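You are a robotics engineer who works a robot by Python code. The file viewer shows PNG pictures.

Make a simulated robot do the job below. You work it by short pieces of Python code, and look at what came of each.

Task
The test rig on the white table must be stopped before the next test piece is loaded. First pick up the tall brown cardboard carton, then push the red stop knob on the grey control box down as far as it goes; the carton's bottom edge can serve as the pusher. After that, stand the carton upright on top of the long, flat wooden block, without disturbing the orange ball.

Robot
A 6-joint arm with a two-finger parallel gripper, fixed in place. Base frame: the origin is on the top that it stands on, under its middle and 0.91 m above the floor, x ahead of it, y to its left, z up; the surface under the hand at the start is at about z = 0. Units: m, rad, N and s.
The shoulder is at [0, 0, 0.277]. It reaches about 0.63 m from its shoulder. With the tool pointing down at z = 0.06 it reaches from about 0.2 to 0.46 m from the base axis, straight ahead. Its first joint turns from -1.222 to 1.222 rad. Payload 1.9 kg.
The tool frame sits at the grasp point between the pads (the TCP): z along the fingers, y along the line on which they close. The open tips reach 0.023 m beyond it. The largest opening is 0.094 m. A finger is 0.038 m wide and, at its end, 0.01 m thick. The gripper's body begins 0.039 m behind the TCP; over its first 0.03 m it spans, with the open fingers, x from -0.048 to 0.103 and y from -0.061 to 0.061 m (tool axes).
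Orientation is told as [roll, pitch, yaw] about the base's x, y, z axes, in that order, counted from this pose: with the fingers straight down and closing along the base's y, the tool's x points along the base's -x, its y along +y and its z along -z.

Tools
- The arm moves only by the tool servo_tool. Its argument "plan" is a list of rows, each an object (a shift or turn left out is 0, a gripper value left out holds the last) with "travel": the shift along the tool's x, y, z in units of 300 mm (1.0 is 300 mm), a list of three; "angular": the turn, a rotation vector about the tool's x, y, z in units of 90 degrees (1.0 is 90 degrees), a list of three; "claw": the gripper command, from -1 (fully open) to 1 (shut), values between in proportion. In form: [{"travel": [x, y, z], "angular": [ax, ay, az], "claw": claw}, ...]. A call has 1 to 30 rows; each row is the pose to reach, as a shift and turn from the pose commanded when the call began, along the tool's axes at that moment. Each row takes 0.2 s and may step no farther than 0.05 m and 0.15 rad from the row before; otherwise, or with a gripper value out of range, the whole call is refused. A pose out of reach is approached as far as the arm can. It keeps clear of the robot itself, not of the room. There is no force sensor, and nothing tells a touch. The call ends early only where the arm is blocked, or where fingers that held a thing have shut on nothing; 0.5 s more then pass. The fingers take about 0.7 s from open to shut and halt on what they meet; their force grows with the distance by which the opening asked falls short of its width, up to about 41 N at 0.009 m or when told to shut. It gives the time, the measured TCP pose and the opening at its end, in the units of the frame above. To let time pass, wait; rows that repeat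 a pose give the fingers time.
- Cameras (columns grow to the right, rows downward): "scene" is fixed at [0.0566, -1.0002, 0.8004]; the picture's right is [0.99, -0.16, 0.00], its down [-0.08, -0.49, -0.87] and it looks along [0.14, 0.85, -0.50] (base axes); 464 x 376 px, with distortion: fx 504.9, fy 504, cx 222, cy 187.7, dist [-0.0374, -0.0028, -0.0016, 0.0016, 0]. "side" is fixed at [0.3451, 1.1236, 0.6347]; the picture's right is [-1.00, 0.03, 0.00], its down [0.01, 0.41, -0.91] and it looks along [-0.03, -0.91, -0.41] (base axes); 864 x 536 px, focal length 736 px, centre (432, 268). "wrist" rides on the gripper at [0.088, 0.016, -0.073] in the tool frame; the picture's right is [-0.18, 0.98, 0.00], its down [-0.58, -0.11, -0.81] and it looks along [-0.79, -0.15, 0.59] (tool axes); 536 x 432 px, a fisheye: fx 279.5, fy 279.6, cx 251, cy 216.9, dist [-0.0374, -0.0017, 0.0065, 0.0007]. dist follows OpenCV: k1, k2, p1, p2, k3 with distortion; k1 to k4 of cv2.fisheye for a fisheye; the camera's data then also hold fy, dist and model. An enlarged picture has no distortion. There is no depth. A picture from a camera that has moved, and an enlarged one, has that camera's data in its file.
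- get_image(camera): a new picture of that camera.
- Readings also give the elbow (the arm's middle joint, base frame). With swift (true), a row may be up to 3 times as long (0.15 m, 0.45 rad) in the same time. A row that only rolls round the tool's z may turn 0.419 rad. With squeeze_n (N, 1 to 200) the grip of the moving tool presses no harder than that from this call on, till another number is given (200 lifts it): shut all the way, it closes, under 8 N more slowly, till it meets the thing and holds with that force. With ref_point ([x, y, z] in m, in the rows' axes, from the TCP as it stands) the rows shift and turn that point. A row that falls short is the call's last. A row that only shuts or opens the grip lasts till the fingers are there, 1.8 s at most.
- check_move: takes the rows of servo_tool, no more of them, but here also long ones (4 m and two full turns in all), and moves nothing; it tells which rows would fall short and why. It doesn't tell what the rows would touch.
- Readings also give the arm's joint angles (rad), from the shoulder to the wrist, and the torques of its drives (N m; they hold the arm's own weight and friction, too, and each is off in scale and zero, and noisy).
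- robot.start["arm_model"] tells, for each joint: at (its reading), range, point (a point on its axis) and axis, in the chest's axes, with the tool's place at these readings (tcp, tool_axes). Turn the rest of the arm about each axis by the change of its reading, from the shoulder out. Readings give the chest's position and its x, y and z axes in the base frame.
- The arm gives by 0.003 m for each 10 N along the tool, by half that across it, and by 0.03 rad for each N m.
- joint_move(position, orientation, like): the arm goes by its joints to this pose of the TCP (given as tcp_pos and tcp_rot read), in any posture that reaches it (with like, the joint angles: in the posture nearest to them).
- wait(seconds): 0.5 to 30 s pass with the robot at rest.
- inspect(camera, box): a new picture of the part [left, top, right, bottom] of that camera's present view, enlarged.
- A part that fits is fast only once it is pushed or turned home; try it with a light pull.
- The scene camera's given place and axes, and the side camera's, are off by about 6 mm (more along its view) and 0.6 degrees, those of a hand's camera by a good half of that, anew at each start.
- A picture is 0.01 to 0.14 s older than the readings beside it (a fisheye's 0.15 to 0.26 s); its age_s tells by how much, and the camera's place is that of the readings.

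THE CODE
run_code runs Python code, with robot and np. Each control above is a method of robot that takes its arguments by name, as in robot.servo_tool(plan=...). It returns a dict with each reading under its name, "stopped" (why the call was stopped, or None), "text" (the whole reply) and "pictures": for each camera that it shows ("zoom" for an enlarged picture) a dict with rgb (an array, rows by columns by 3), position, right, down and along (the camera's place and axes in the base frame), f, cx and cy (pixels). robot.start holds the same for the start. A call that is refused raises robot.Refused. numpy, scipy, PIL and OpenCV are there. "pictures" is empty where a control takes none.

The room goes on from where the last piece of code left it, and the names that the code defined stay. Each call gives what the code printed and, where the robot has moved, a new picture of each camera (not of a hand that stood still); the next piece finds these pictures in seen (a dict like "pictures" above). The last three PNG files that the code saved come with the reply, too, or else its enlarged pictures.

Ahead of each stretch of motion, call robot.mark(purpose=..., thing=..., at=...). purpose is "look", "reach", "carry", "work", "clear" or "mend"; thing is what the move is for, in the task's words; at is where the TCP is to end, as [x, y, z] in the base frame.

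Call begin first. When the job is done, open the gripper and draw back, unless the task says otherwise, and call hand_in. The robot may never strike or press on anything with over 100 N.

Request:
begin()

```text
The code runs in /workdir/runs/start0.
time: 0.0
tcp_pos: [0.2692, 0.0834, 0.3298]
tcp_rot: [-0.001, -0.001, -0.002]
finger_gap: 0.094
joint angles: [-0.298, 0.218, 0.0, 1.606, -0.464, 1.569, -0.162]
joint torques: [-0.03, -6.43, -0.24, -2.88, -0.01, -0.02, -0.01]
elbow: [0.0783, 0.0238, 0.5255]
chest position: [-0.0002, -0.0006, 0.2772]
chest axes: [[1.0, -0.0002, 0.0], [0.0002, 1.0, 0.0], [0.0, 0.0, 1.0]]
at 0 s; pictures: scene, wrist, side
```

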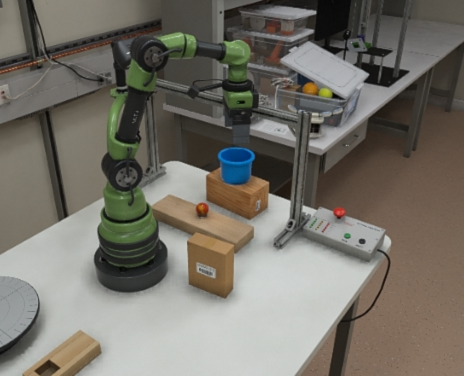

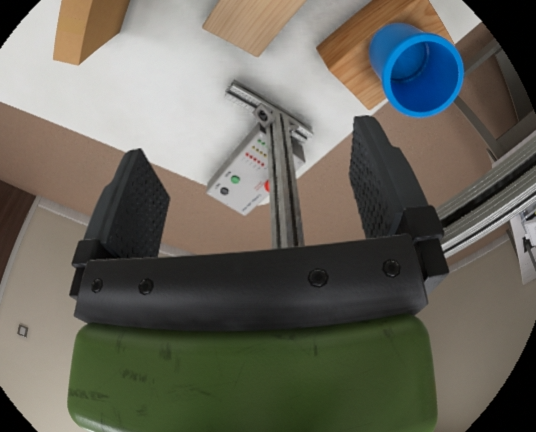

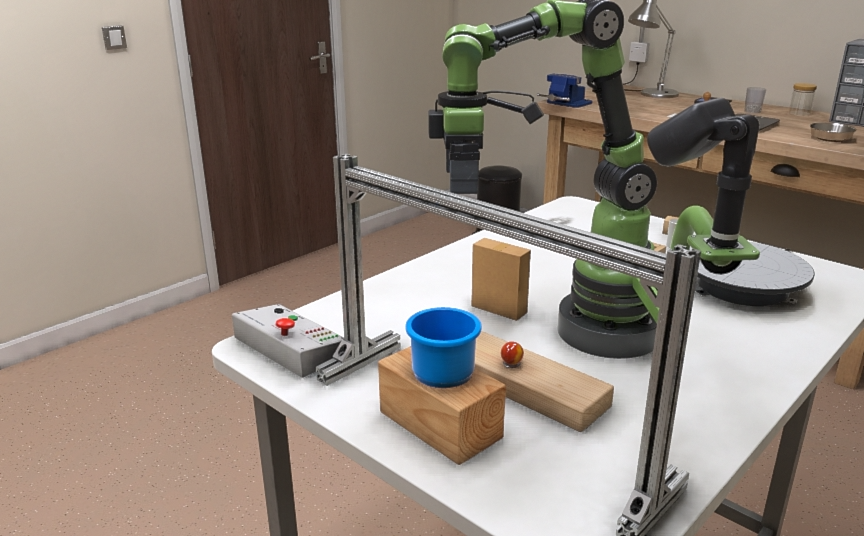

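```python
import json
print(robot.start.keys())
print(robot.start['text'])
print(robot.start['arm_model'])
for k,v in robot.start['pictures'].items():
    print(k,{a:(b if a!='rgb' else b.shape) for a,b in v.items()})
from PIL import Image
for k,v in robot.start['pictures'].items():
    im=Image.fromarray(v['rgb']); im=im.resize((im.width*2,im.height*2),Image.LANCZOS); im.save(f's_{k}.png')
```

```text
dict_keys(['stopped', 'text', 'time', 'tcp_pos', 'tcp_rot', 'finger_gap', 'joint angles', 'joint torques', 'elbow', 'chest position', 'chest axes', 'pictures', 'arm_model'])
time: 0.0
tcp_pos: [0.2692, 0.0834, 0.3298]
tcp_rot: [-0.001, -0.001, -0.002]
finger_gap: 0.094
joint angles: [-0.298, 0.218, 0.0, 1.606, -0.464, 1.569, -0.162]
joint torques: [-0.03, -6.43, -0.24, -2.88, -0.01, -0.02, -0.01]
elbow: [0.0783, 0.0238, 0.5255]
chest position: [-0.0002, -0.0006, 0.2772]
chest axes: [[1.0, -0.0002, 0.0], [0.0002, 1.0, 0.0], [0.0, 0.0, 1.0]]
{'at': [-0.2981, 0.21869, 0.0, 1.605, -0.46356, 1.56888, -0.16284], 'range': [[-1.18682, 1.18682], [-1.46608, 2.05949], [0.0, 0.0], [0.03491, 2.56563], [-2.86234, 2.86234], [-2.86234, 2.86234], [-3.00197, 3.00197]], 'point': [[0.0, 0.0, -0.107], [0.0, 0.0, 0.0], [0.016, 0.0049, 0.0755], [0.0761, 0.0234, 0.2462], [0.1419, 0.0436, 0.2536], [0.2693, 0.0828, 0.2191], [0.2694, 0.0827, 0.1591]], 'axis': [[0.0, 0.0, -1.0], [-0.2938, 0.9559, 0.0], [0.0, 0.0, 0.0], [-0.2938, 0.9559, 0.0], [0.9255, 0.2844, -0.2502], [0.1428, 0.8542, -0.5], [0.0015, -0.0001, -1.0]], 'slides': [False, False, False, False, False, False, False], 'tcp': [0.2695, 0.0827, 0.0521], 'tool_axes': [[-1.0, 0.002, -0.0015], [0.002, 1.0, -0.0001], [0.0015, -0.0001, -1.0]]}
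scene {'position': array([ 0.0566, -1.0002,  0.8004]), 'right': array([ 0.9874, -0.1585,  0.    ]), 'down': array([-0.0793, -0.4939, -0.8659]), 'along': array([ 0.1372,  0.8549, -0.5003]), 'f': 504.9, 'cx': 222.0, 'cy': 187.7, 'fy': 504.0, 'dist': array([-0.0374, -0.0028, -0.0016,  0.0016,  0.    ]), 'model': 'radial', 'age_s': 0.065, 'rgb': (376, 464, 3)}
wrist {'position': array([0.1815, 0.101 , 0.4019]), 'right': array([ 0.1877,  0.9822, -0.0011]), 'down': array([ 0.5795, -0.1098,  0.8075]), 'along': array([ 0.7931, -0.1522, -0.5898]), 'f': 279.5, 'cx': 251.0, 'cy': 216.9, 'fy': 279.6, 'dist': array([-0.0374, -0.0017,  0.0065,  0.0007]), 'model': 'fisheye', 'age_s': 0.172, 'rgb': (432, 536, 3)}
side {'position': array([0.3451, 1.1236, 0.6347]), 'right': array([-0.9996,  0.0292,  0.    ]), 'down': array([ 0.012 ,  0.4111, -0.9115]), 'along': array([-0.0266, -0.9111, -0.4113]), 'f': 736.3, 'cx': 432.0, 'cy': 268.0, 'age_s': 0.088, 'rgb': (536, 864, 3)}
at 0 s; pictures: s_scene.png, s_wrist.png, s_side.png
```

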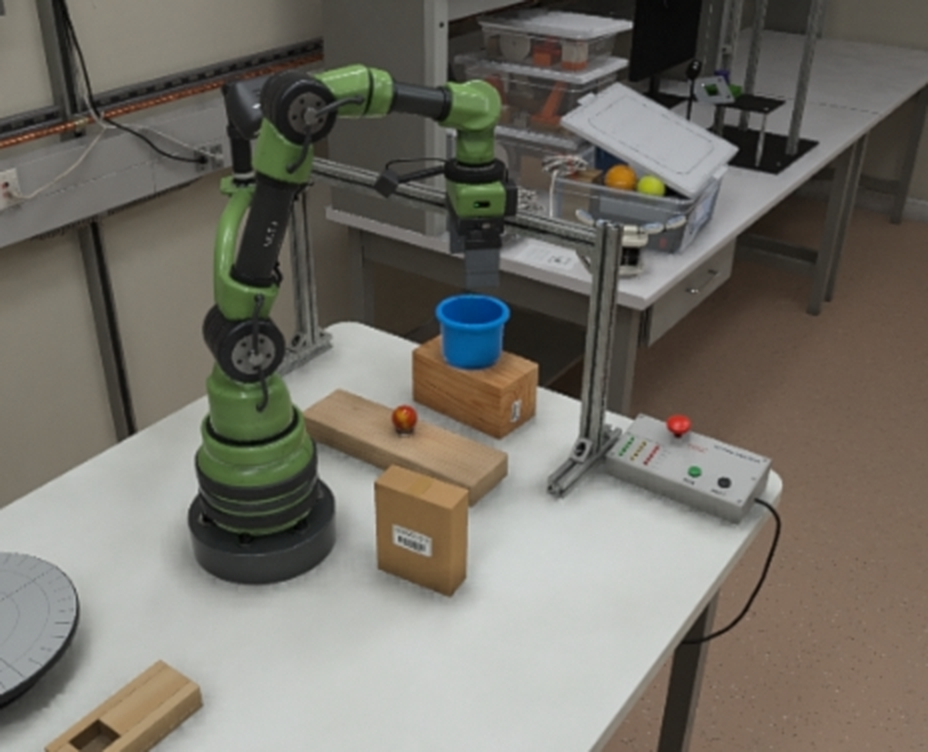

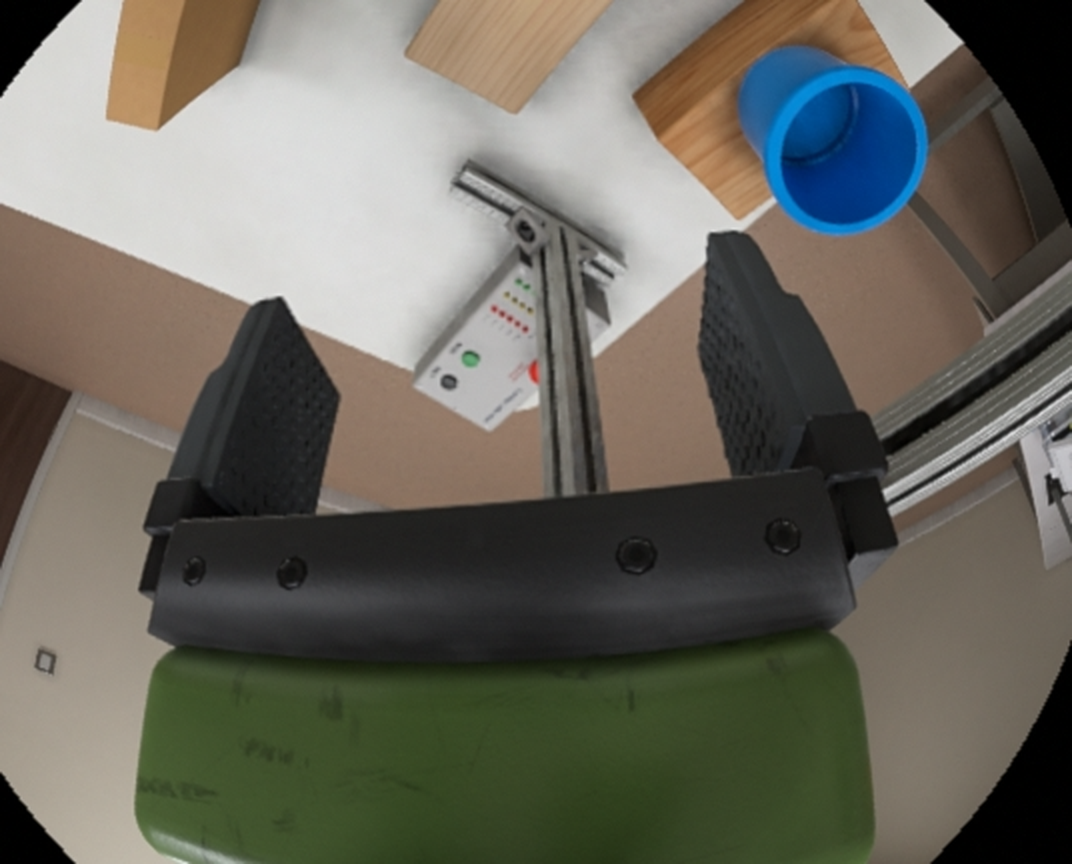

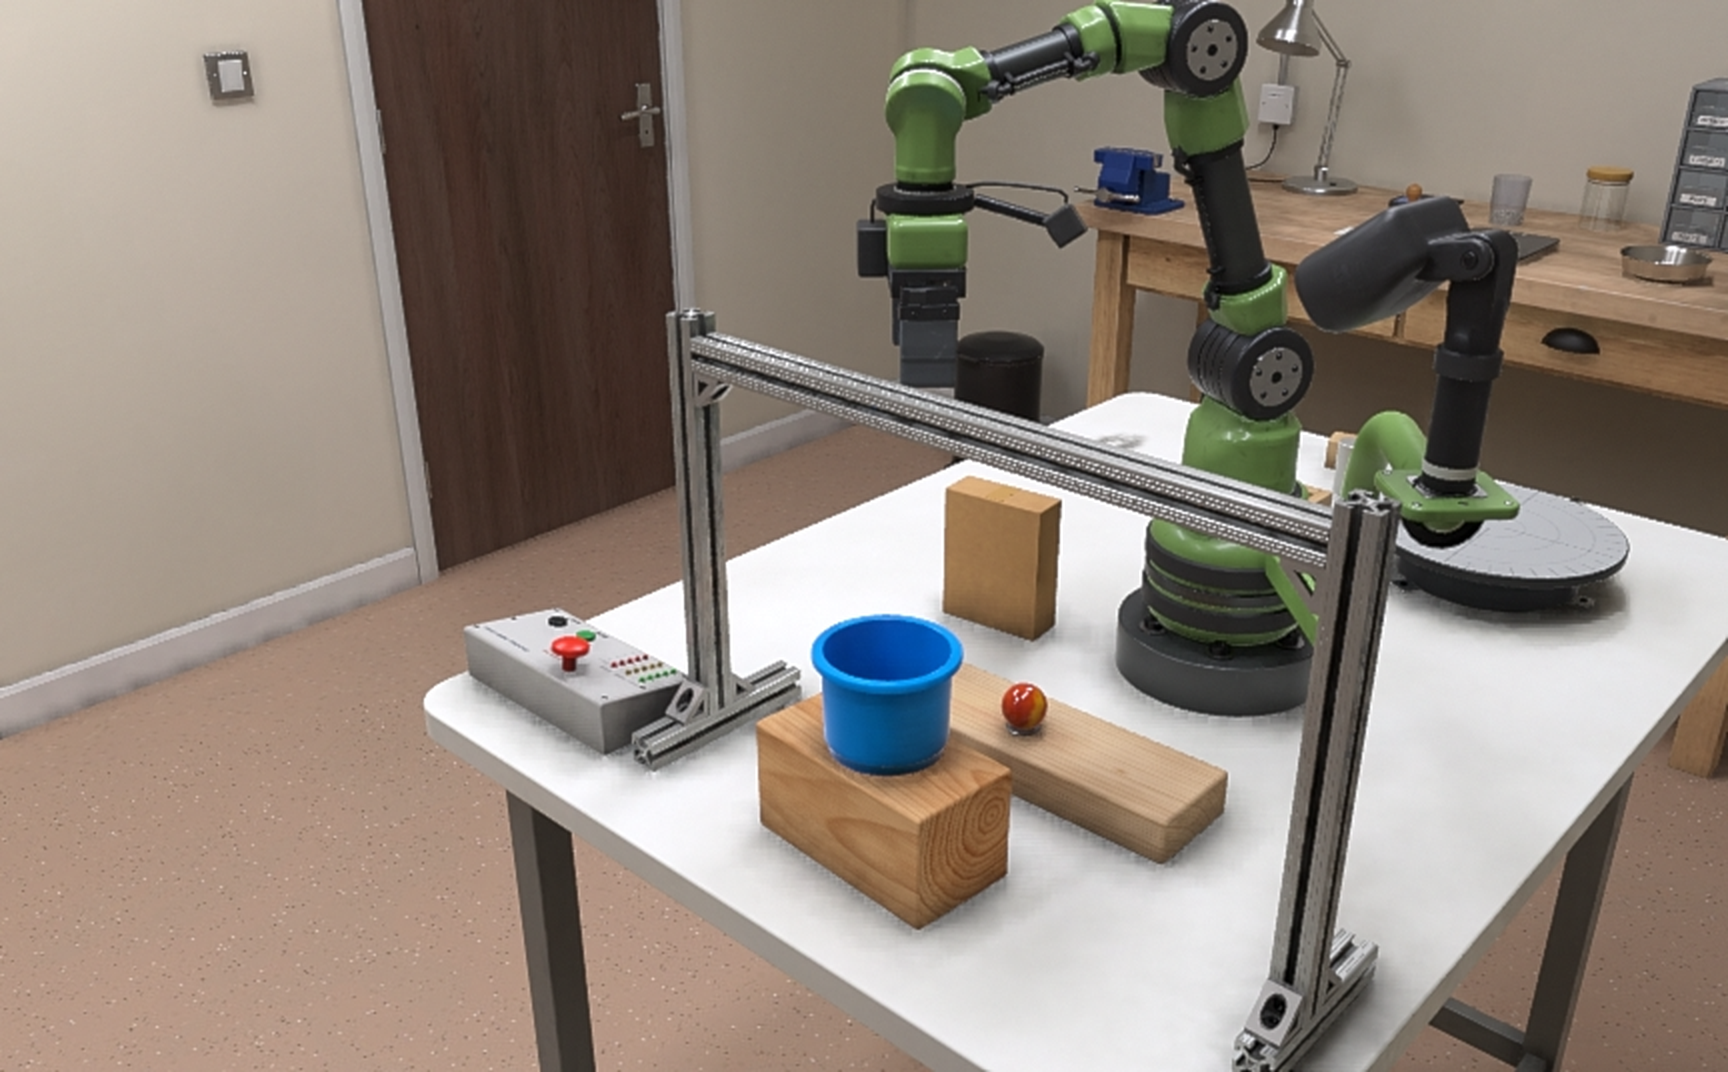

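```python
Z={}
def zoom(name,cam,box):
    r=robot.inspect(camera=cam,box=box)
    p=r['pictures']['zoom']; Z[name]=p
    print(name,{a:(b if a!='rgb' else b.shape) for a,b in p.items()})
    Image.fromarray(p['rgb']).save(f'z_{name}.png')
    return p
zoom('c_sc','scene',[172,224,252,304])
zoom('c_si','side',[450,228,550,328])
```

```text
c_sc {'position': array([ 0.0566, -1.0002,  0.8004]), 'right': array([ 0.9874, -0.1585,  0.    ]), 'down': array([-0.0793, -0.4939, -0.8659]), 'along': array([ 0.1372,  0.8549, -0.5003]), 'f': 2381.8, 'cx': 279.3, 'cy': -171.8, 'age_s': 0.065, 'rgb': (380, 464, 3)}
c_si {'position': array([0.3451, 1.1236, 0.6347]), 'right': array([-0.9996,  0.0292,  0.    ]), 'down': array([ 0.012 ,  0.4111, -0.9115]), 'along': array([-0.0266, -0.9111, -0.4113]), 'f': 3946.7, 'cx': 67.5, 'cy': 214.4, 'age_s': 0.088, 'rgb': (536, 864, 3)}
at 0 s; pictures: z_c_sc.png, z_c_si.png
```

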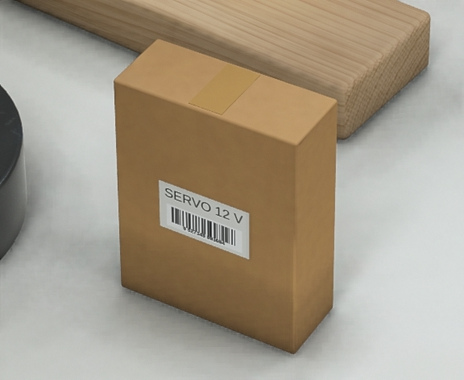

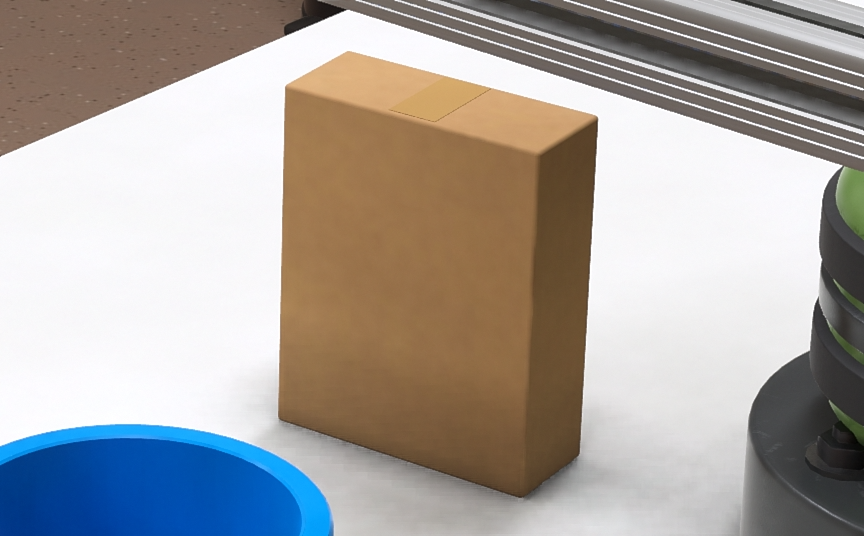

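```python
zoom('b_sc','scene',[295,195,395,270])
zoom('b_si','side',[225,290,365,385])
zoom('b_wr','wrist',[190,100,330,225])
```

```text
b_sc {'position': array([ 0.0566, -1.0002,  0.8004]), 'right': array([ 0.9874, -0.1585,  0.    ]), 'down': array([-0.0793, -0.4939, -0.8659]), 'along': array([ 0.1372,  0.8549, -0.5003]), 'f': 2325.7, 'cx': -336.3, 'cy': -18.1, 'age_s': 0.065, 'rgb': (380, 464, 3)}
b_si {'position': array([0.3451, 1.1236, 0.6347]), 'right': array([-0.9996,  0.0292,  0.    ]), 'down': array([ 0.012 ,  0.4111, -0.9115]), 'along': array([-0.0266, -0.9111, -0.4113]), 'f': 4154.4, 'cx': 1205.0, 'cy': -124.1, 'age_s': 0.088, 'rgb': (536, 864, 3)}
b_wr {'position': array([0.1815, 0.101 , 0.4019]), 'right': array([ 0.1877,  0.9822, -0.0011]), 'down': array([ 0.5795, -0.1098,  0.8075]), 'along': array([ 0.7931, -0.1522, -0.5898]), 'f': 972.0, 'cx': 231.5, 'cy': 478.3, 'age_s': 0.172, 'rgb': (536, 536, 3)}
at 0 s; pictures: z_b_sc.png, z_b_si.png, z_b_wr.png
```

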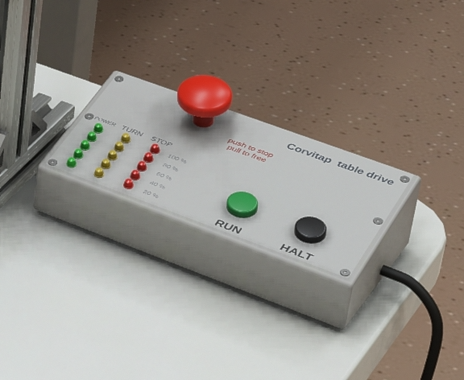

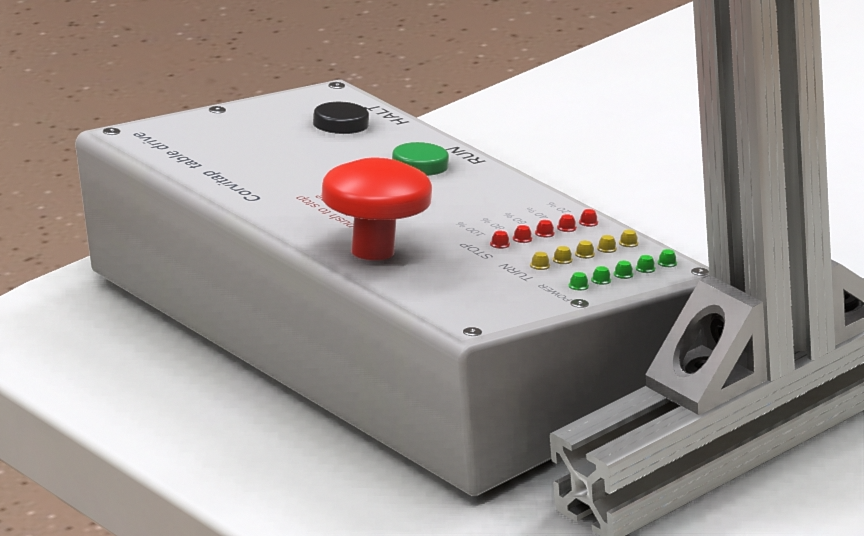

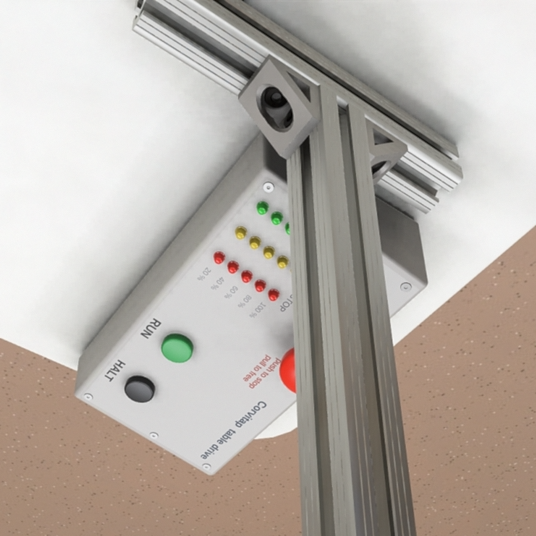

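```python
zoom('w_sc','scene',[145,175,265,265])
zoom('w_si','side',[450,320,630,440])
zoom('w_wr','wrist',[30,0,330,130])
```

```text
w_sc {'position': array([ 0.0566, -1.0002,  0.8004]), 'right': array([ 0.9874, -0.1585,  0.    ]), 'down': array([-0.0793, -0.4939, -0.8659]), 'along': array([ 0.1372,  0.8549, -0.5003]), 'f': 1948.1, 'cx': 298.0, 'cy': 64.8, 'age_s': 0.065, 'rgb': (380, 464, 3)}
w_si {'position': array([0.3451, 1.1236, 0.6347]), 'right': array([-0.9996,  0.0292,  0.    ]), 'down': array([ 0.012 ,  0.4111, -0.9115]), 'along': array([-0.0266, -0.9111, -0.4113]), 'f': 3288.9, 'cx': -50.4, 'cy': -232.3, 'age_s': 0.088, 'rgb': (536, 864, 3)}
w_wr {'position': array([0.1815, 0.101 , 0.4019]), 'right': array([ 0.1877,  0.9822, -0.0011]), 'down': array([ 0.5795, -0.1098,  0.8075]), 'along': array([ 0.7931, -0.1522, -0.5898]), 'f': 211.7, 'cx': 453.8, 'cy': 453.8, 'age_s': 0.172, 'rgb': (536, 536, 3)}
at 0 s; pictures: z_w_sc.png, z_w_si.png, z_w_wr.png
```

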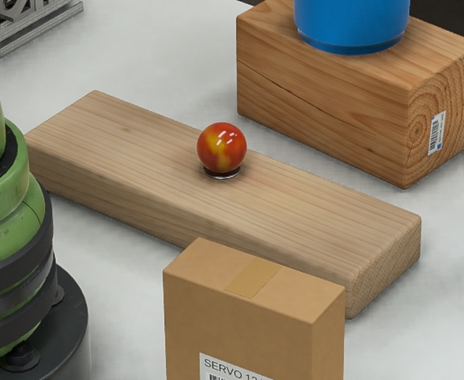

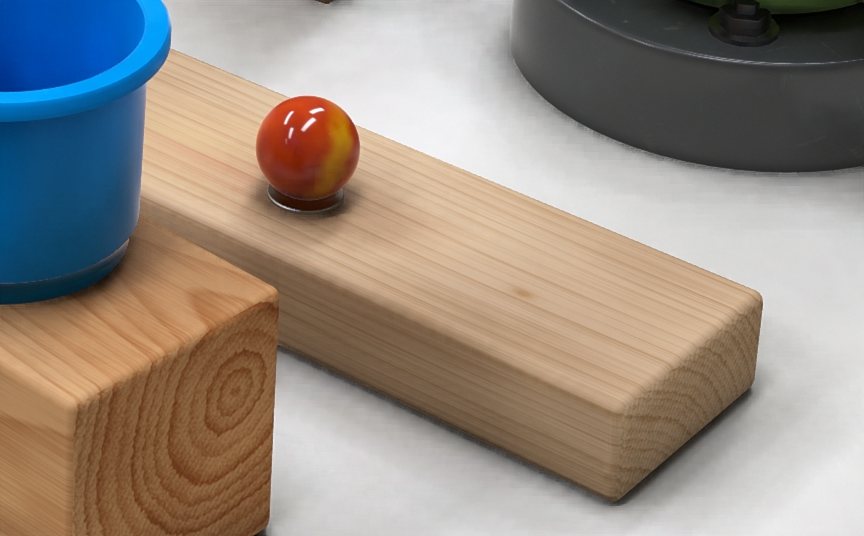

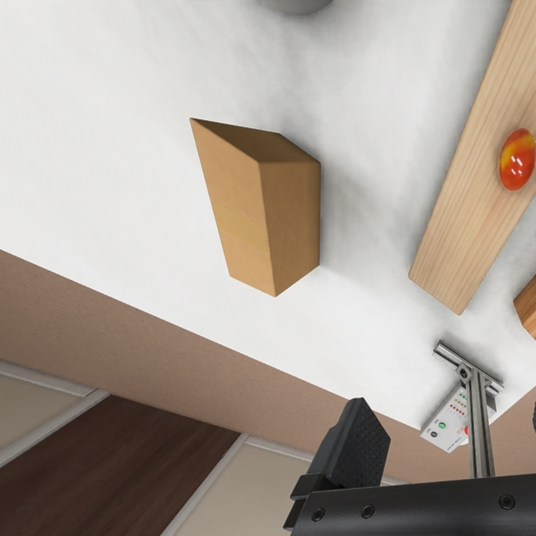

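```python
zoom('p_sc','scene',[255,100,345,260])
zoom('p_si','side',[300,140,500,390])
zoom('g_si','side',[420,80,550,205])
```

```text
p_sc {'position': array([ 0.0566, -1.0002,  0.8004]), 'right': array([ 0.9874, -0.1585,  0.    ]), 'down': array([-0.0793, -0.4939, -0.8659]), 'along': array([ 0.1372,  0.8549, -0.5003]), 'f': 1194.7, 'cx': 47.0, 'cy': 208.1, 'age_s': 0.065, 'rgb': (380, 464, 3)}
p_si {'position': array([0.3451, 1.1236, 0.6347]), 'right': array([-0.9996,  0.0292,  0.    ]), 'down': array([ 0.012 ,  0.4111, -0.9115]), 'along': array([-0.0266, -0.9111, -0.4113]), 'f': 1578.7, 'cx': 500.6, 'cy': 274.4, 'age_s': 0.088, 'rgb': (536, 864, 3)}
g_si {'position': array([0.3451, 1.1236, 0.6347]), 'right': array([-0.9996,  0.0292,  0.    ]), 'down': array([ 0.012 ,  0.4111, -0.9115]), 'along': array([-0.0266, -0.9111, -0.4113]), 'f': 3157.4, 'cx': 204.7, 'cy': 806.1, 'age_s': 0.088, 'rgb': (536, 864, 3)}
at 0 s; pictures: z_p_sc.png, z_p_si.png, z_g_si.png
```

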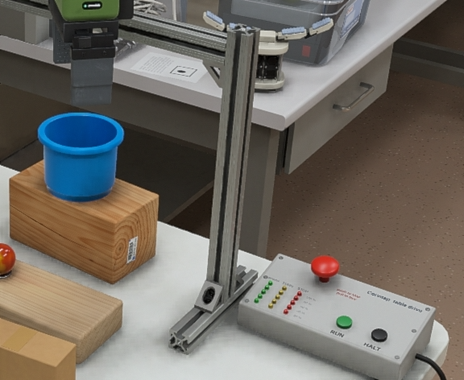

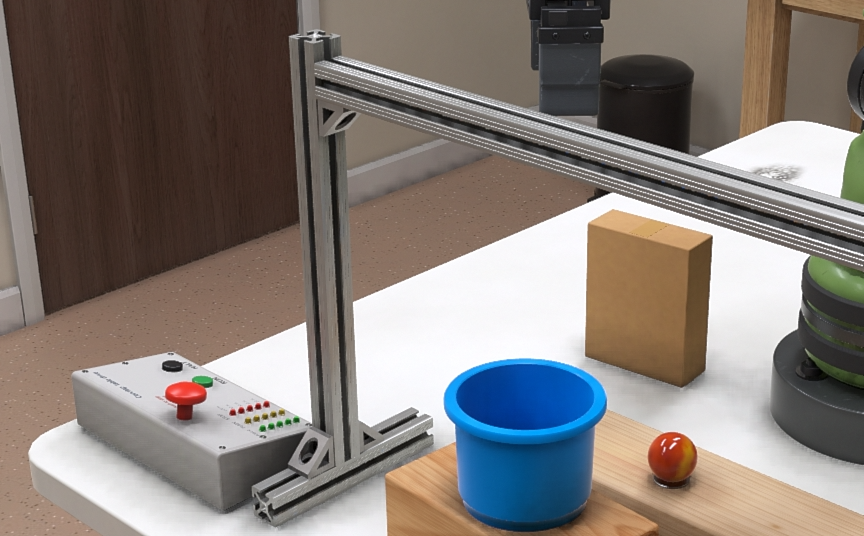

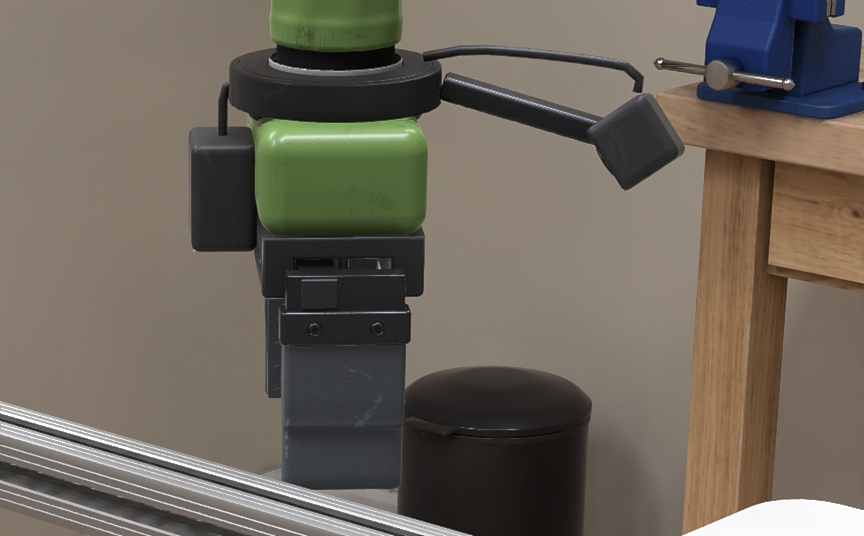

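```python
zoom('g_sc','scene',[180,70,290,160])
zoom('r_sc','scene',[85,215,180,300])
zoom('w2_wr','wrist',[190,0,330,70])
```

```text
g_sc {'position': array([ 0.0566, -1.0002,  0.8004]), 'right': array([ 0.9874, -0.1585,  0.    ]), 'down': array([-0.0793, -0.4939, -0.8659]), 'along': array([ 0.1372,  0.8549, -0.5003]), 'f': 2124.4, 'cx': 177.4, 'cy': 496.9, 'age_s': 0.065, 'rgb': (380, 464, 3)}
r_sc {'position': array([ 0.0566, -1.0002,  0.8004]), 'right': array([ 0.9874, -0.1585,  0.    ]), 'down': array([-0.0793, -0.4939, -0.8659]), 'along': array([ 0.1372,  0.8549, -0.5003]), 'f': 2234.5, 'cx': 630.3, 'cy': -121.4, 'age_s': 0.065, 'rgb': (380, 464, 3)}
w2_wr {'position': array([0.1815, 0.101 , 0.4019]), 'right': array([ 0.1877,  0.9822, -0.0011]), 'down': array([ 0.5795, -0.1098,  0.8075]), 'along': array([ 0.7931, -0.1522, -0.5898]), 'f': 787.4, 'cx': 230.9, 'cy': 917.5, 'age_s': 0.172, 'rgb': (536, 536, 3)}
at 0 s; pictures: z_g_sc.png, z_r_sc.png, z_w2_wr.png
```

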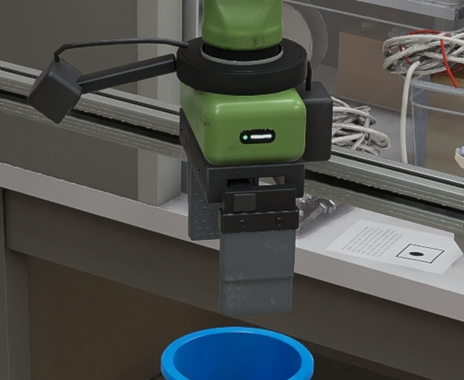

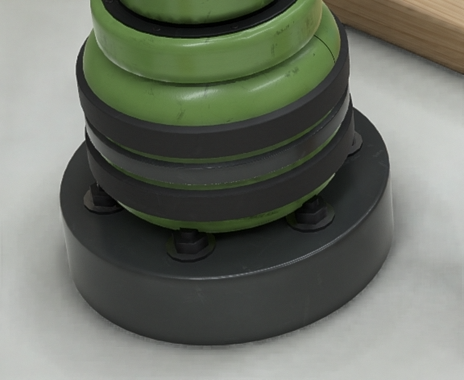

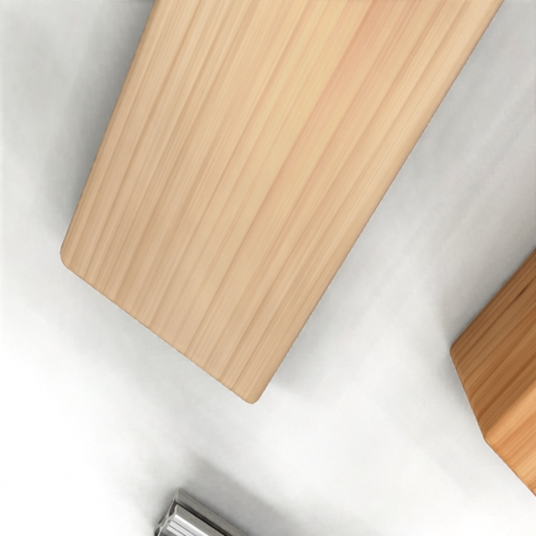

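```python
from scipy.optimize import least_squares
from scipy.spatial.transform import Rotation as Rot
np.set_printoptions(precision=4,suppress=True,linewidth=160)
def camof(n): return n.split('_')[-1]
def proj(n,P,corr=None):
    p=Z[n]; R=np.array([p['right'],p['down'],p['along']]); pos=np.array(p['position'],float)
    if corr is not None:
        c=corr[camof(n)]
        pos=pos+R.T@c[:3]; R=Rot.from_rotvec(c[3:]).as_matrix()@R
    q=(np.array(P)-pos)@R.T
    return np.stack([p['cx']+p['f']*q[...,0]/q[...,2],p['cy']+p['f']*q[...,1]/q[...,2]],-1)
def ray(n,uv,corr=None):
    p=Z[n]; R=np.array([p['right'],p['down'],p['along']]); pos=np.array(p['position'],float)
    if corr is not None:
        c=corr[camof(n)]
        pos=pos+R.T@c[:3]; R=Rot.from_rotvec(c[3:]).as_matrix()@R
    d=R.T@np.array([(uv[0]-p['cx'])/p['f'],(uv[1]-p['cy'])/p['f'],1]); return pos,d/np.linalg.norm(d)
def onz(n,uv,z,corr=None):
    o,d=ray(n,uv,corr); return o+d*(z-o[2])/d[2]
def tri(obs,corr=None):
    A=np.zeros((3,3));b=np.zeros(3)
    for n,uv in obs:
        o,d=ray(n,uv,corr); M=np.eye(3)-np.outer(d,d); A+=M;b+=M@o
    return np.linalg.solve(A,b)
free={
'green':[('b_sc',(242,202)),('b_si',(420,153)),('b_wr',(177,349))],
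'black':[('b_sc',(311,227)),('b_si',(341,112)),('b_wr',(139,390))],
's1':[('b_sc',(119,78)),('b_si',(472,331)),('b_wr',(406,287))],
's2':[('b_sc',(89,117)),('b_si',(579,302))],
's3':[('b_sc',(52,162)),('b_si',(699,271)),('b_wr',(268,187))],
's4':[('b_sc',(404,179)),('b_si',(111,131)),('b_wr',(206,467))],
's5':[('b_sc',(377,221)),('b_si',(217,109)),('b_wr',(154,436))],
's6':[('b_sc',(345,272)),('b_si',(336,85)),('b_wr',(88,397))],
'ball':[('w_sc',(221.5,147)),('w_si',(308,147.5)),('w_wr',(517,160))],
'posttop':[('p_sc',(243,28)),('p_si',(315,36))],
}
def boxpts(b):
    x,y,yaw,L,W,H=b; u=np.array([np.cos(yaw),np.sin(yaw),0]); v=np.array([-np.sin(yaw),np.cos(yaw),0]); c=np.array([x,y,0]); h=np.array([0,0,H])
    d={'a':c-u*L/2-v*W/2,'b':c-u*L/2+v*W/2,'c':c+u*L/2+v*W/2,'d':c+u*L/2-v*W/2}
    for k in 'abcd': d[k.upper()]=d[k]+h
    return d
cart_obs=[('A','c_sc',(113.5,81)),('B','c_sc',(158,39)),('C','c_sc',(338,99)),('D','c_sc',(295,145)),('a','c_sc',(122,286)),('d','c_sc',(294,354)),('c','c_sc',(332.5,309)),
('C','c_si',(285.5,86.5)),('D','c_si',(349,50.5)),('A','c_si',(599,117)),('B','c_si',(538,155)),('c','c_si',(278.5,419)),('b','c_si',(524,498)),('a','c_si',(579.5,455)),
('A','w_wr',(190,118)),('B','w_wr',(259,162)),('C','w_wr',(276,297)),('D','w_wr',(230,275)),('a','w_wr',(281,133)),('b','w_wr',(320,163)),('c','w_wr',(319,265))]
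blk_obs=[('B','w_sc',(96,89)),('C','w_sc',(422,214)),('c','w_sc',(419,262)),('d','w_sc',(350,321)),
('A','w_si',(764,293)),('a','w_si',(755,386)),('B','w_si',(621,415)),('b','w_si',(616,503)),
('D','w2_wr',(58,260)),('C','w2_wr',(254,407)),('D','w_wr',(408,277)),('C','w_wr',(460,316))]
t0=np.array(robot.start['tcp_pos'])
known=[(t0+[0.019,0.057,-0.023],'g_si',(282,489)),(t0+[-0.019,0.057,-0.023],'g_si',(399,489)),
(t0+[-0.019,-0.057,-0.023],'g_sc',(220,315)),(t0+[0.019,-0.057,-0.023],'g_sc',(291,311))]
fk=list(free)
def unpack(x):
    corr={'sc':x[0:6],'si':x[6:12],'wr':x[12:18]}
    return corr,x[18:24],x[24:30],{k:x[30+3*i:33+3*i] for i,k in enumerate(fk)}
def res(x,show=False):
    corr,cb,bb,F=unpack(x); r=[]
    for k,s in (('sc',1),('si',1),('wr',.6)):
        r+=list(corr[k][:3]/(np.array([.004,.004,.007])*s))+list(corr[k][3:]/(0.007*s))
    def add(P,n,uv,s,lab):
        e=proj(n,P,corr)-uv
        if show: print(lab,n,e.round(1))
        r.extend(e/s)
    C=boxpts(cb);B=boxpts(bb)
    for k,n,uv in cart_obs: add(C[k],n,uv,1.3,'cart'+k)
    for k,n,uv in blk_obs: add(B[k],n,uv,2.5,'blk'+k)
    for k in fk:
        for n,uv in free[k]: add(F[k],n,uv,1.2,k)
    for P,n,uv in known: add(P,n,uv,3,'known')
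    zs=np.array([F[f's{i}'][2] for i in range(1,7)]); r+=list((zs-zs.mean())/0.0005)
    return np.array(r)
x0=np.r_[np.zeros(18),[0.2,-0.07,-0.6,0.1,0.04,0.13],[0.2,0.2,-0.7,0.3,0.09,0.035],np.concatenate([tri(free[k]) for k in fk])]
sol=least_squares(res,x0,x_scale=0.01); corr,cb,bb,F=unpack(sol.x); res(sol.x,True)
print(corr,cb,bb,sep='\n')
for k in F: print(k,F[k])
print(np.sqrt(np.diag(np.linalg.inv(sol.jac.T@sol.jac)))[18:36])
```

```text
cartA c_sc [-0.1  0.1]
cartB c_sc [-0.7  0.4]
cartC c_sc [-1.3  1.4]
cartD c_sc [1.  0.4]
carta c_sc [0.1 0.1]
cartd c_sc [0.7 0.3]
cartc c_sc [ 0.8 -2.4]
cartC c_si [ 1. -1.]
cartD c_si [0.5 1.2]
cartA c_si [0.3 0.4]
cartB c_si [ 1.2 -0.9]
cartc c_si [-0.2  0.2]
cartb c_si [-3.   0.8]
carta c_si [-0.3  1.3]
cartA w_wr [-0.6 -1. ]
cartB w_wr [-0.9 -0.2]
cartC w_wr [-0.9  0.2]
cartD w_wr [-0.2  0.9]
carta w_wr [-1.   0.6]
cartb w_wr [1.3 0.3]
cartc w_wr [0.7 0.3]
blkB w_sc [-2.6  0. ]
blkC w_sc [-0.   2.1]
blkc w_sc [ 1.3 -4.6]
blkd w_sc [0.4 0.3]
blkA w_si [1.3 2.8]
blka w_si [-0.3 -1. ]
blkB w_si [ 1.3 -3.5]
blkb w_si [-3.   1.3]
blkD w2_wr [ 0.2 -0.4]
blkC w2_wr [-0.2 -0.1]
blkD w_wr [-0.6 -0.1]
blkC w_wr [-0.1  0.5]
green b_sc [-0.1  0.1]
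green b_si [0.3 0.4]
green b_wr [-0.1  1. ]
black b_sc [-0.4  0.5]
black b_si [0.1 0.2]
black b_wr [0.1 1. ]
s1 b_sc [0.2 5. ]
s1 b_si [-1.4  5.1]
s1 b_wr [-3.  -3.1]
s2 b_sc [-0.1  0.3]
s2 b_si [-0.1  0.1]
s3 b_sc [-0.9 -4.6]
s3 b_si [ 1.1 -6.2]
s3 b_wr [2.9 2.2]
s4 b_sc [2.  4.9]
s4 b_si [-0.2  5.1]
s4 b_wr [-1.2 -3.3]
s5 b_sc [ 0.9 -0.3]
s5 b_si [0.2 0.4]
s5 b_wr [-0.1 -0.9]
s6 b_sc [-0.9 -5.3]
s6 b_si [ 0.9 -6.1]
s6 b_wr [1.7 2.5]
ball w_sc [-1.2  0.2]
ball w_si [-0.1 -0.1]
ball w_wr [0.4 0.9]
posttop p_sc [-0.5  0.3]
posttop p_si [-0.3 -0.2]
known g_si [ 0.5 -1. ]
known g_si [-0.9 -2.1]
known g_sc [ 1.9 -1.1]
known g_sc [-0.3 -1.9]
{'sc': array([ 0.0023, -0.0031,  0.0013,  0.0062, -0.0018,  0.0002]), 'si': array([-0.002 ,  0.0052, -0.0024, -0.0067, -0.0043, -0.0016]), 'wr': array([-0.0021,  0.002 ,  0.0018, -0.004 ,  0.0048,  0.0088])}
[ 0.1796 -0.0983 -0.6774  0.0993  0.0391  0.1271]
[ 0.1846  0.1492 -0.7714  0.2946  0.0879  0.0349]
green [ 0.5484 -0.0045  0.0397]
black [ 0.5768 -0.0331  0.0397]
s1 [0.5174 0.116  0.0452]
s2 [0.4903 0.0899 0.0405]
s3 [0.4585 0.0604 0.0355]
s4 [ 0.6426 -0.0092  0.0449]
s5 [ 0.6153 -0.0343  0.0407]
s6 [ 0.5834 -0.0644  0.0356]
ball [0.1913 0.1551 0.0555]
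posttop [0.4368 0.0913 0.3482]
[0.0009 0.0016 0.0045 0.0004 0.0004 0.0004 0.0009 0.0016 0.0045 0.0012 0.0009 0.0008 0.001  0.0018 0.0007 0.0011 0.0019 0.0008]
at 0 s; pictures: none, as the robot has not moved
```

```python
def res(x,show=False):
    corr,cb,bb,F=unpack(x); r=[]
    for k,s in (('sc',1),('si',1),('wr',.6)):
        r+=list(corr[k][:3]/(np.array([.004,.004,.007])*s))+list(corr[k][3:]/(0.007*s))
    def add(P,n,uv,s,lab):
        e=proj(n,P,corr)-uv
        if show and abs(e).max()>1.5: print(lab,n,e.round(1))
        r.extend(e/s)
    C=boxpts(cb);B=boxpts(bb)
    for k,n,uv in cart_obs: add(C[k],n,uv,1.3,'cart'+k)
    for k,n,uv in blk_obs: add(B[k],n,uv,2.5,'blk'+k)
    for k in fk:
        for n,uv in free[k]: add(F[k],n,uv,1.0,k)
    for P,n,uv in known: add(P,n,uv,3,'known')
    return np.array(r)
sol=least_squares(res,x0,x_scale=0.01); corr,cb,bb,F=unpack(sol.x); res(sol.x,True)
print(corr,cb,bb,sep='\n')
for k in F: print(k,F[k])
S=np.array([F[f's{i}'] for i in range(1,7)]); Sm=S.mean(0); nrm=np.linalg.svd(S-Sm)[2][2]; nrm*=np.sign(nrm[2]); print('normal',nrm,np.degrees(np.arccos(nrm[2])))
zoom('k_sc','scene',[320,195,360,230])
zoom('k_si','side',[255,305,315,345])
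zoom('t_si','side',[690,225,830,315])
```

```text
cartC c_sc [-1.1  1.5]
cartc c_sc [ 0.1 -1.8]
cartb c_si [-2.   0.3]
carta w_wr [-1.6  0.1]
blkB w_sc [-1.5  1.2]
blkC w_sc [0.2 2.7]
blkc w_sc [ 1.3 -3. ]
blkB w_si [ 1.6 -3. ]
blkb w_si [-2.4  3.5]
known g_sc [2.3 0.8]
{'sc': array([ 0.0022,  0.001 ,  0.0052,  0.0015, -0.0022,  0.0043]), 'si': array([-0.0012, -0.0021, -0.0007, -0.0006, -0.003 , -0.0066]), 'wr': array([-0.0009,  0.0021,  0.0018, -0.0006,  0.0019,  0.0045])}
[ 0.1811 -0.0952 -0.678   0.0991  0.039   0.1267]
[ 0.1864  0.1512 -0.7678  0.2929  0.0877  0.0357]
green [ 0.5488 -0.0016  0.0421]
black [ 0.5772 -0.03    0.0421]
s1 [0.5174 0.1198 0.0506]
s2 [0.491  0.0925 0.0432]
s3 [0.4598 0.0619 0.0352]
s4 [ 0.642  -0.005   0.0503]
s5 [ 0.6155 -0.0312  0.0435]
s6 [ 0.5844 -0.0626  0.0351]
ball [0.1929 0.1574 0.0567]
posttop [0.4361 0.0927 0.3497]
normal [-0.1299 -0.1305  0.9829] 10.6133997581979
k_sc {'position': array([ 0.0566, -1.0002,  0.8004]), 'right': array([ 0.9874, -0.1585,  0.    ]), 'down': array([-0.0793, -0.4939, -0.8659]), 'along': array([ 0.1372,  0.8549, -0.5003]), 'f': 5453.2, 'cx': -1044.3, 'cy': -79.7, 'age_s': 0.065, 'rgb': (380, 464, 3)}
k_si {'position': array([0.3451, 1.1236, 0.6347]), 'right': array([-0.9996,  0.0292,  0.    ]), 'down': array([ 0.012 ,  0.4111, -0.9115]), 'along': array([-0.0266, -0.9111, -0.4113]), 'f': 9866.7, 'cx': 2401.8, 'cy': -495.8, 'age_s': 0.088, 'rgb': (536, 864, 3)}
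t_si {'position': array([0.3451, 1.1236, 0.6347]), 'right': array([-0.9996,  0.0292,  0.    ]), 'down': array([ 0.012 ,  0.4111, -0.9115]), 'along': array([-0.0266, -0.9111, -0.4113]), 'f': 4385.2, 'cx': -1521.4, 'cy': 256.1, 'age_s': 0.088, 'rgb': (536, 864, 3)}
at 0 s; pictures: z_k_sc.png, z_k_si.png, z_t_si.png
```

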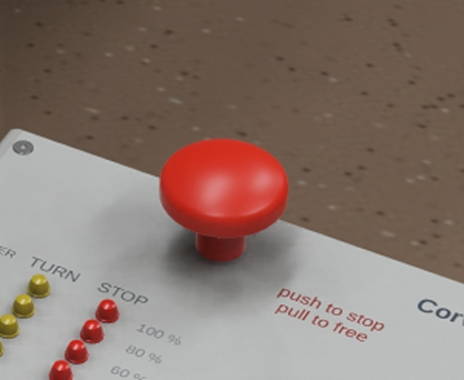

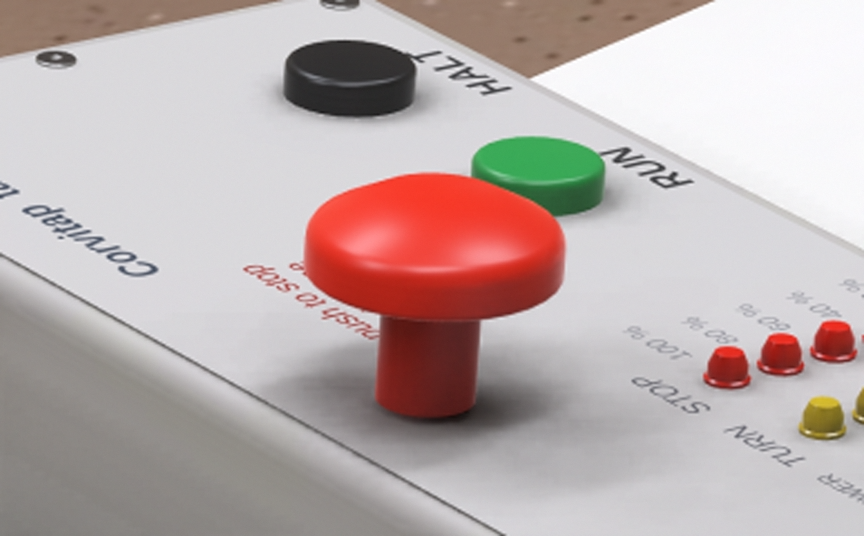

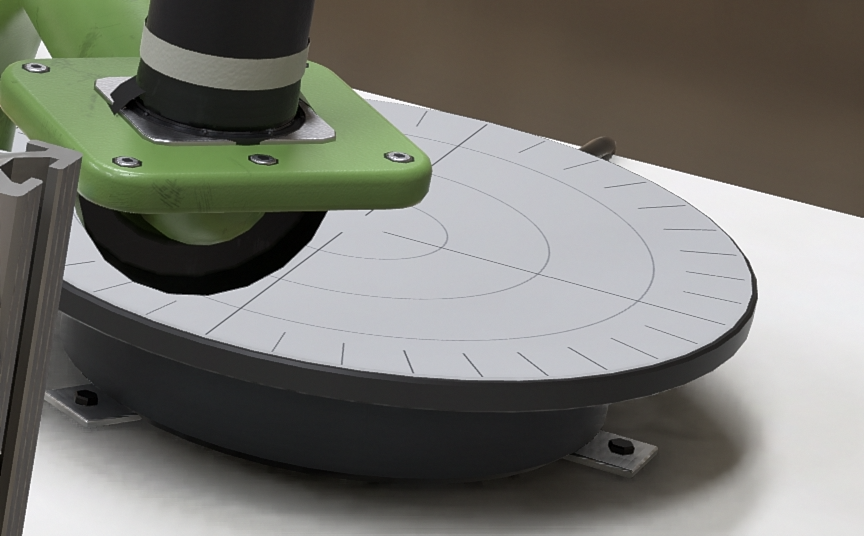

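```python
import cv2
def onplane(n,uv,P0,N,corr):
    o,d=ray(n,uv,corr); return o+d*((P0-o)@N)/(d@N)
print('stem base si',onplane('k_si',(426,401),Sm,nrm,corr))
print('stem base sc',onplane('k_sc',(220,246),Sm,nrm,corr))
kb=tri([('k_si',(426,401)),('k_sc',(220,246))],corr); print('kb',kb)
kc=tri([('k_si',(435,258)),('k_sc',(224,189))],corr); print('kc',kc,(kc-kb),(kc-kb)/np.linalg.norm(kc-kb))
def circ(c,N,r,n=60):
    a=np.cross(N,[1,0,0]);a/=np.linalg.norm(a);b=np.cross(N,a);t=np.linspace(0,2*np.pi,n)
    return c+r*(np.outer(np.cos(t),a)+np.outer(np.sin(t),b))
def draw(n,curves,fn,s=1,corr_=None):
    im=cv2.resize(Z[n]['rgb'],None,fx=s,fy=s,interpolation=cv2.INTER_CUBIC)
    for c in curves:
        uv=proj(n,np.array(c),corr_ or corr)*s
        cv2.polylines(im,[np.round(uv*16).astype(np.int32)],False,(0,255,255),1,cv2.LINE_AA,4)
    Image.fromarray(im).save(fn)
cs=[circ(kb,nrm,0.0062),circ(kb+nrm*0.0165,nrm,0.016),circ(kb+nrm*0.021,nrm,0.016),circ(kb+nrm*0.028,nrm,0.003)]
draw('k_si',cs,'o1.png');draw('k_sc',cs,'o2.png',2)
print('foot ends',onz('p_si',(275,527),0,corr),onz('p_si',(434,447),0,corr),onz('p_sc',(185,354),0,corr))
Z['full_si']=robot.start['pictures']['side']
print('post2 top',onz('full_si',(683,250),0.35,corr))
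print('cup rim',tri([('p_si',(525,397)),('p_sc',(81,131))],corr))
print('tall block',[onz('full_si',uv,0,corr) for uv in [(381,412),(459,464),(503,437)]])
print(boxpts(bb)); print(boxpts(cb))
```

```text
stem base si [0.5518 0.0715 0.0486]
stem base sc [0.5522 0.0706 0.0485]
kb [0.5521 0.0708 0.0483]
kc [0.5499 0.0686 0.0668] [-0.0022 -0.0022  0.0185] [-0.1201 -0.1194  0.9856]
foot ends [0.4793 0.149  0.    ] [0.3644 0.0401 0.    ] [0.38   0.0212 0.    ]
post2 top [0.0736 0.4545 0.35  ]
cup rim [0.3038 0.2577 0.1626]
tall block [array([0.393 , 0.2218, 0.    ]), array([0.2865, 0.3431, 0.    ]), array([0.2213, 0.2881, 0.    ])]
{'a': array([0.0506, 0.2214, 0.    ]), 'b': array([0.1115, 0.2844, 0.    ]), 'c': array([0.3222, 0.081 , 0.    ]), 'd': array([0.2613, 0.0179, 0.    ]), 'A': array([0.0506, 0.2214, 0.0357]), 'B': array([0.1115, 0.2844, 0.0357]), 'C': array([0.3222, 0.081 , 0.0357]), 'D': array([0.2613, 0.0179, 0.0357])}
{'a': array([ 0.1302, -0.0793,  0.    ]), 'b': array([ 0.1547, -0.0489,  0.    ]), 'c': array([ 0.2319, -0.111 ,  0.    ]), 'd': array([ 0.2074, -0.1414,  0.    ]), 'A': array([ 0.1302, -0.0793,  0.1267]), 'B': array([ 0.1547, -0.0489,  0.1267]), 'C': array([ 0.2319, -0.111 ,  0.1267]), 'D': array([ 0.2074, -0.1414,  0.1267])}
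at 0 s; pictures: o1.png, o2.png
```

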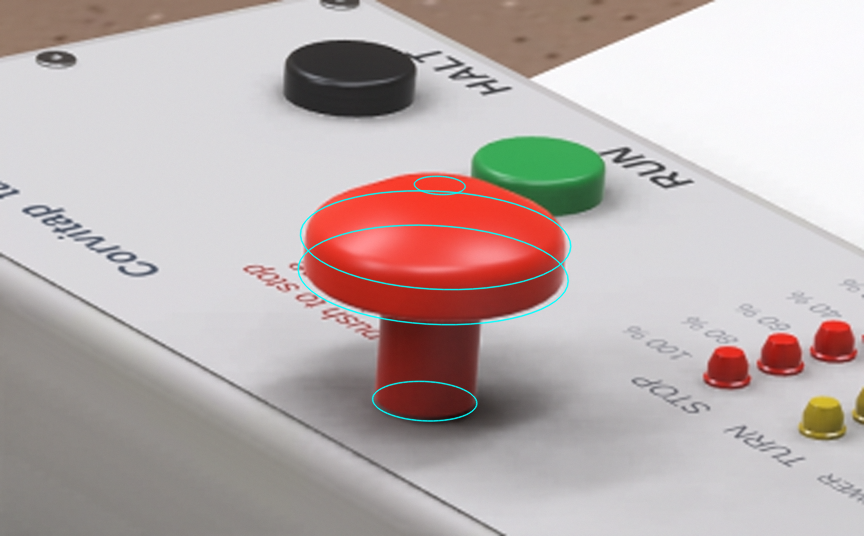

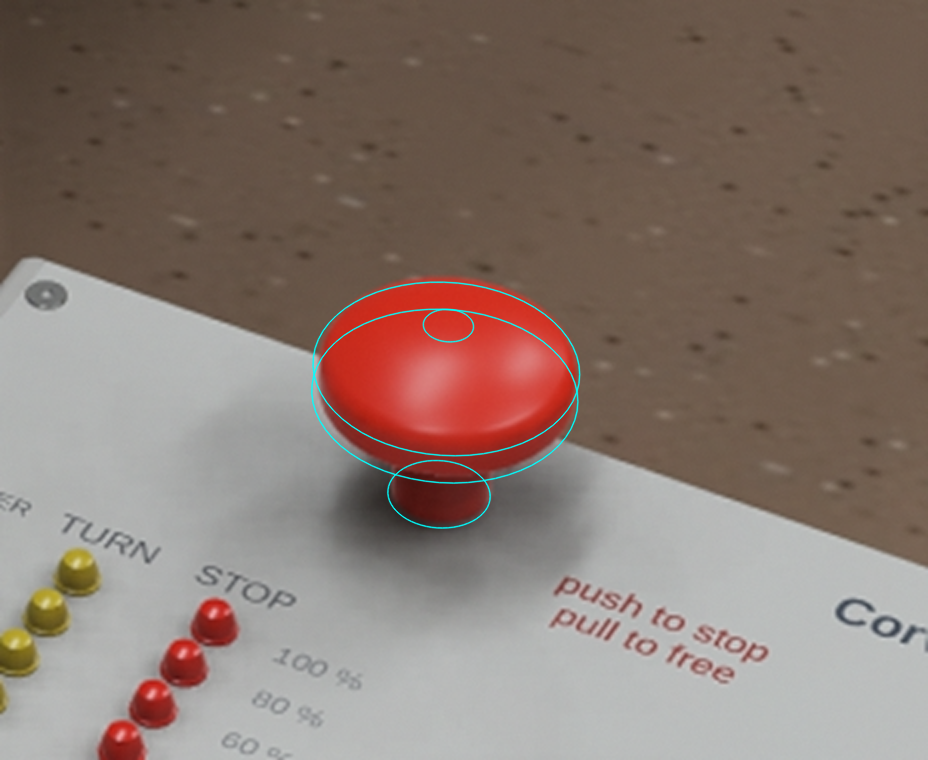

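```python
AM=robot.start['arm_model']; CH=np.array([0,0,0.2772])
q0=np.array(AM['at']); PT=np.array(AM['point']); AX=np.array(AM['axis']); RG=np.array(AM['range'])
R0=np.diag([-1.,1,-1])
def Rof(rpy): return Rot.from_euler('xyz',rpy).as_matrix()@R0
def rpyof(R): return Rot.from_matrix(R@R0.T).as_euler('xyz')
def fkin(q):
    R=np.eye(3);t=np.zeros(3);Ts=[]
    for i in range(7):
        if np.linalg.norm(AX[i])>0:
            Ri=Rot.from_rotvec(AX[i]/np.linalg.norm(AX[i])*(q[i]-q0[i])).as_matrix()
            t=t+R@(PT[i]-Ri@PT[i]); R=R@Ri
        Ts.append((R.copy(),t+CH))
    return R@np.array(AM['tcp'])+t+CH, R@np.array(AM['tool_axes']).T, Ts
idx=[0,1,3,4,5,6]
def ikin(p,R,qi):
    def f(x):
        q=np.zeros(7);q[idx]=x; pp,RR,_=fkin(q)
        return np.r_[pp-p,0.2*Rot.from_matrix(RR@R.T).as_rotvec()]
    lo=RG[idx,0].copy(); lo[2]=0.22
    s=least_squares(f,np.clip(np.array(qi)[idx],lo+1e-4,RG[idx,1]-1e-4),bounds=(lo,RG[idx,1])); q=np.zeros(7);q[idx]=s.x
    return q,np.linalg.norm(s.fun)
def boxedges(lo,hi,p,R):
    c=np.array([[x,y,z] for x in (lo[0],hi[0]) for y in (lo[1],hi[1]) for z in (lo[2],hi[2])])@R.T+p
    return [c[[i,j]] for i in range(8) for j in range(i) if bin(i^j).count('1')==1]
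GB={'rail':([-.027,-.05,-.06],[.027,.05,-.039]),'green':([-.029,-.052,-.1],[.029,.052,-.06]),'side':([-.049,-.025,-.092],[-.027,.025,-.05]),'ring':([-.037,-.037,-.116],[.037,.037,-.1]),'cam':([.082,0.0,-.1],[.117,.032,-.064])}
Rs=Rof(robot.start['tcp_rot'])
cs=sum([boxedges(*b,t0,Rs) for b in GB.values()],[])
draw('g_si',cs,'o1.png');draw('g_sc',cs,'o2.png',2)
zoom('a_si','side',[430,0,640,130])
Z['full_sc']=robot.start['pictures']['scene']
print('mast',tri([('full_si',(735,130)),('full_sc',(120,52))],corr))
```

```text
a_si {'position': array([0.3451, 1.1236, 0.6347]), 'right': array([-0.9996,  0.0292,  0.    ]), 'down': array([ 0.012 ,  0.4111, -0.9115]), 'along': array([-0.0266, -0.9111, -0.4113]), 'f': 3029.4, 'cx': 8.2, 'cy': 1102.6, 'age_s': 0.088, 'rgb': (536, 864, 3)}
mast [0.0017 0.3575 0.4426]
at 0 s; pictures: o1.png, o2.png, z_a_si.png
```

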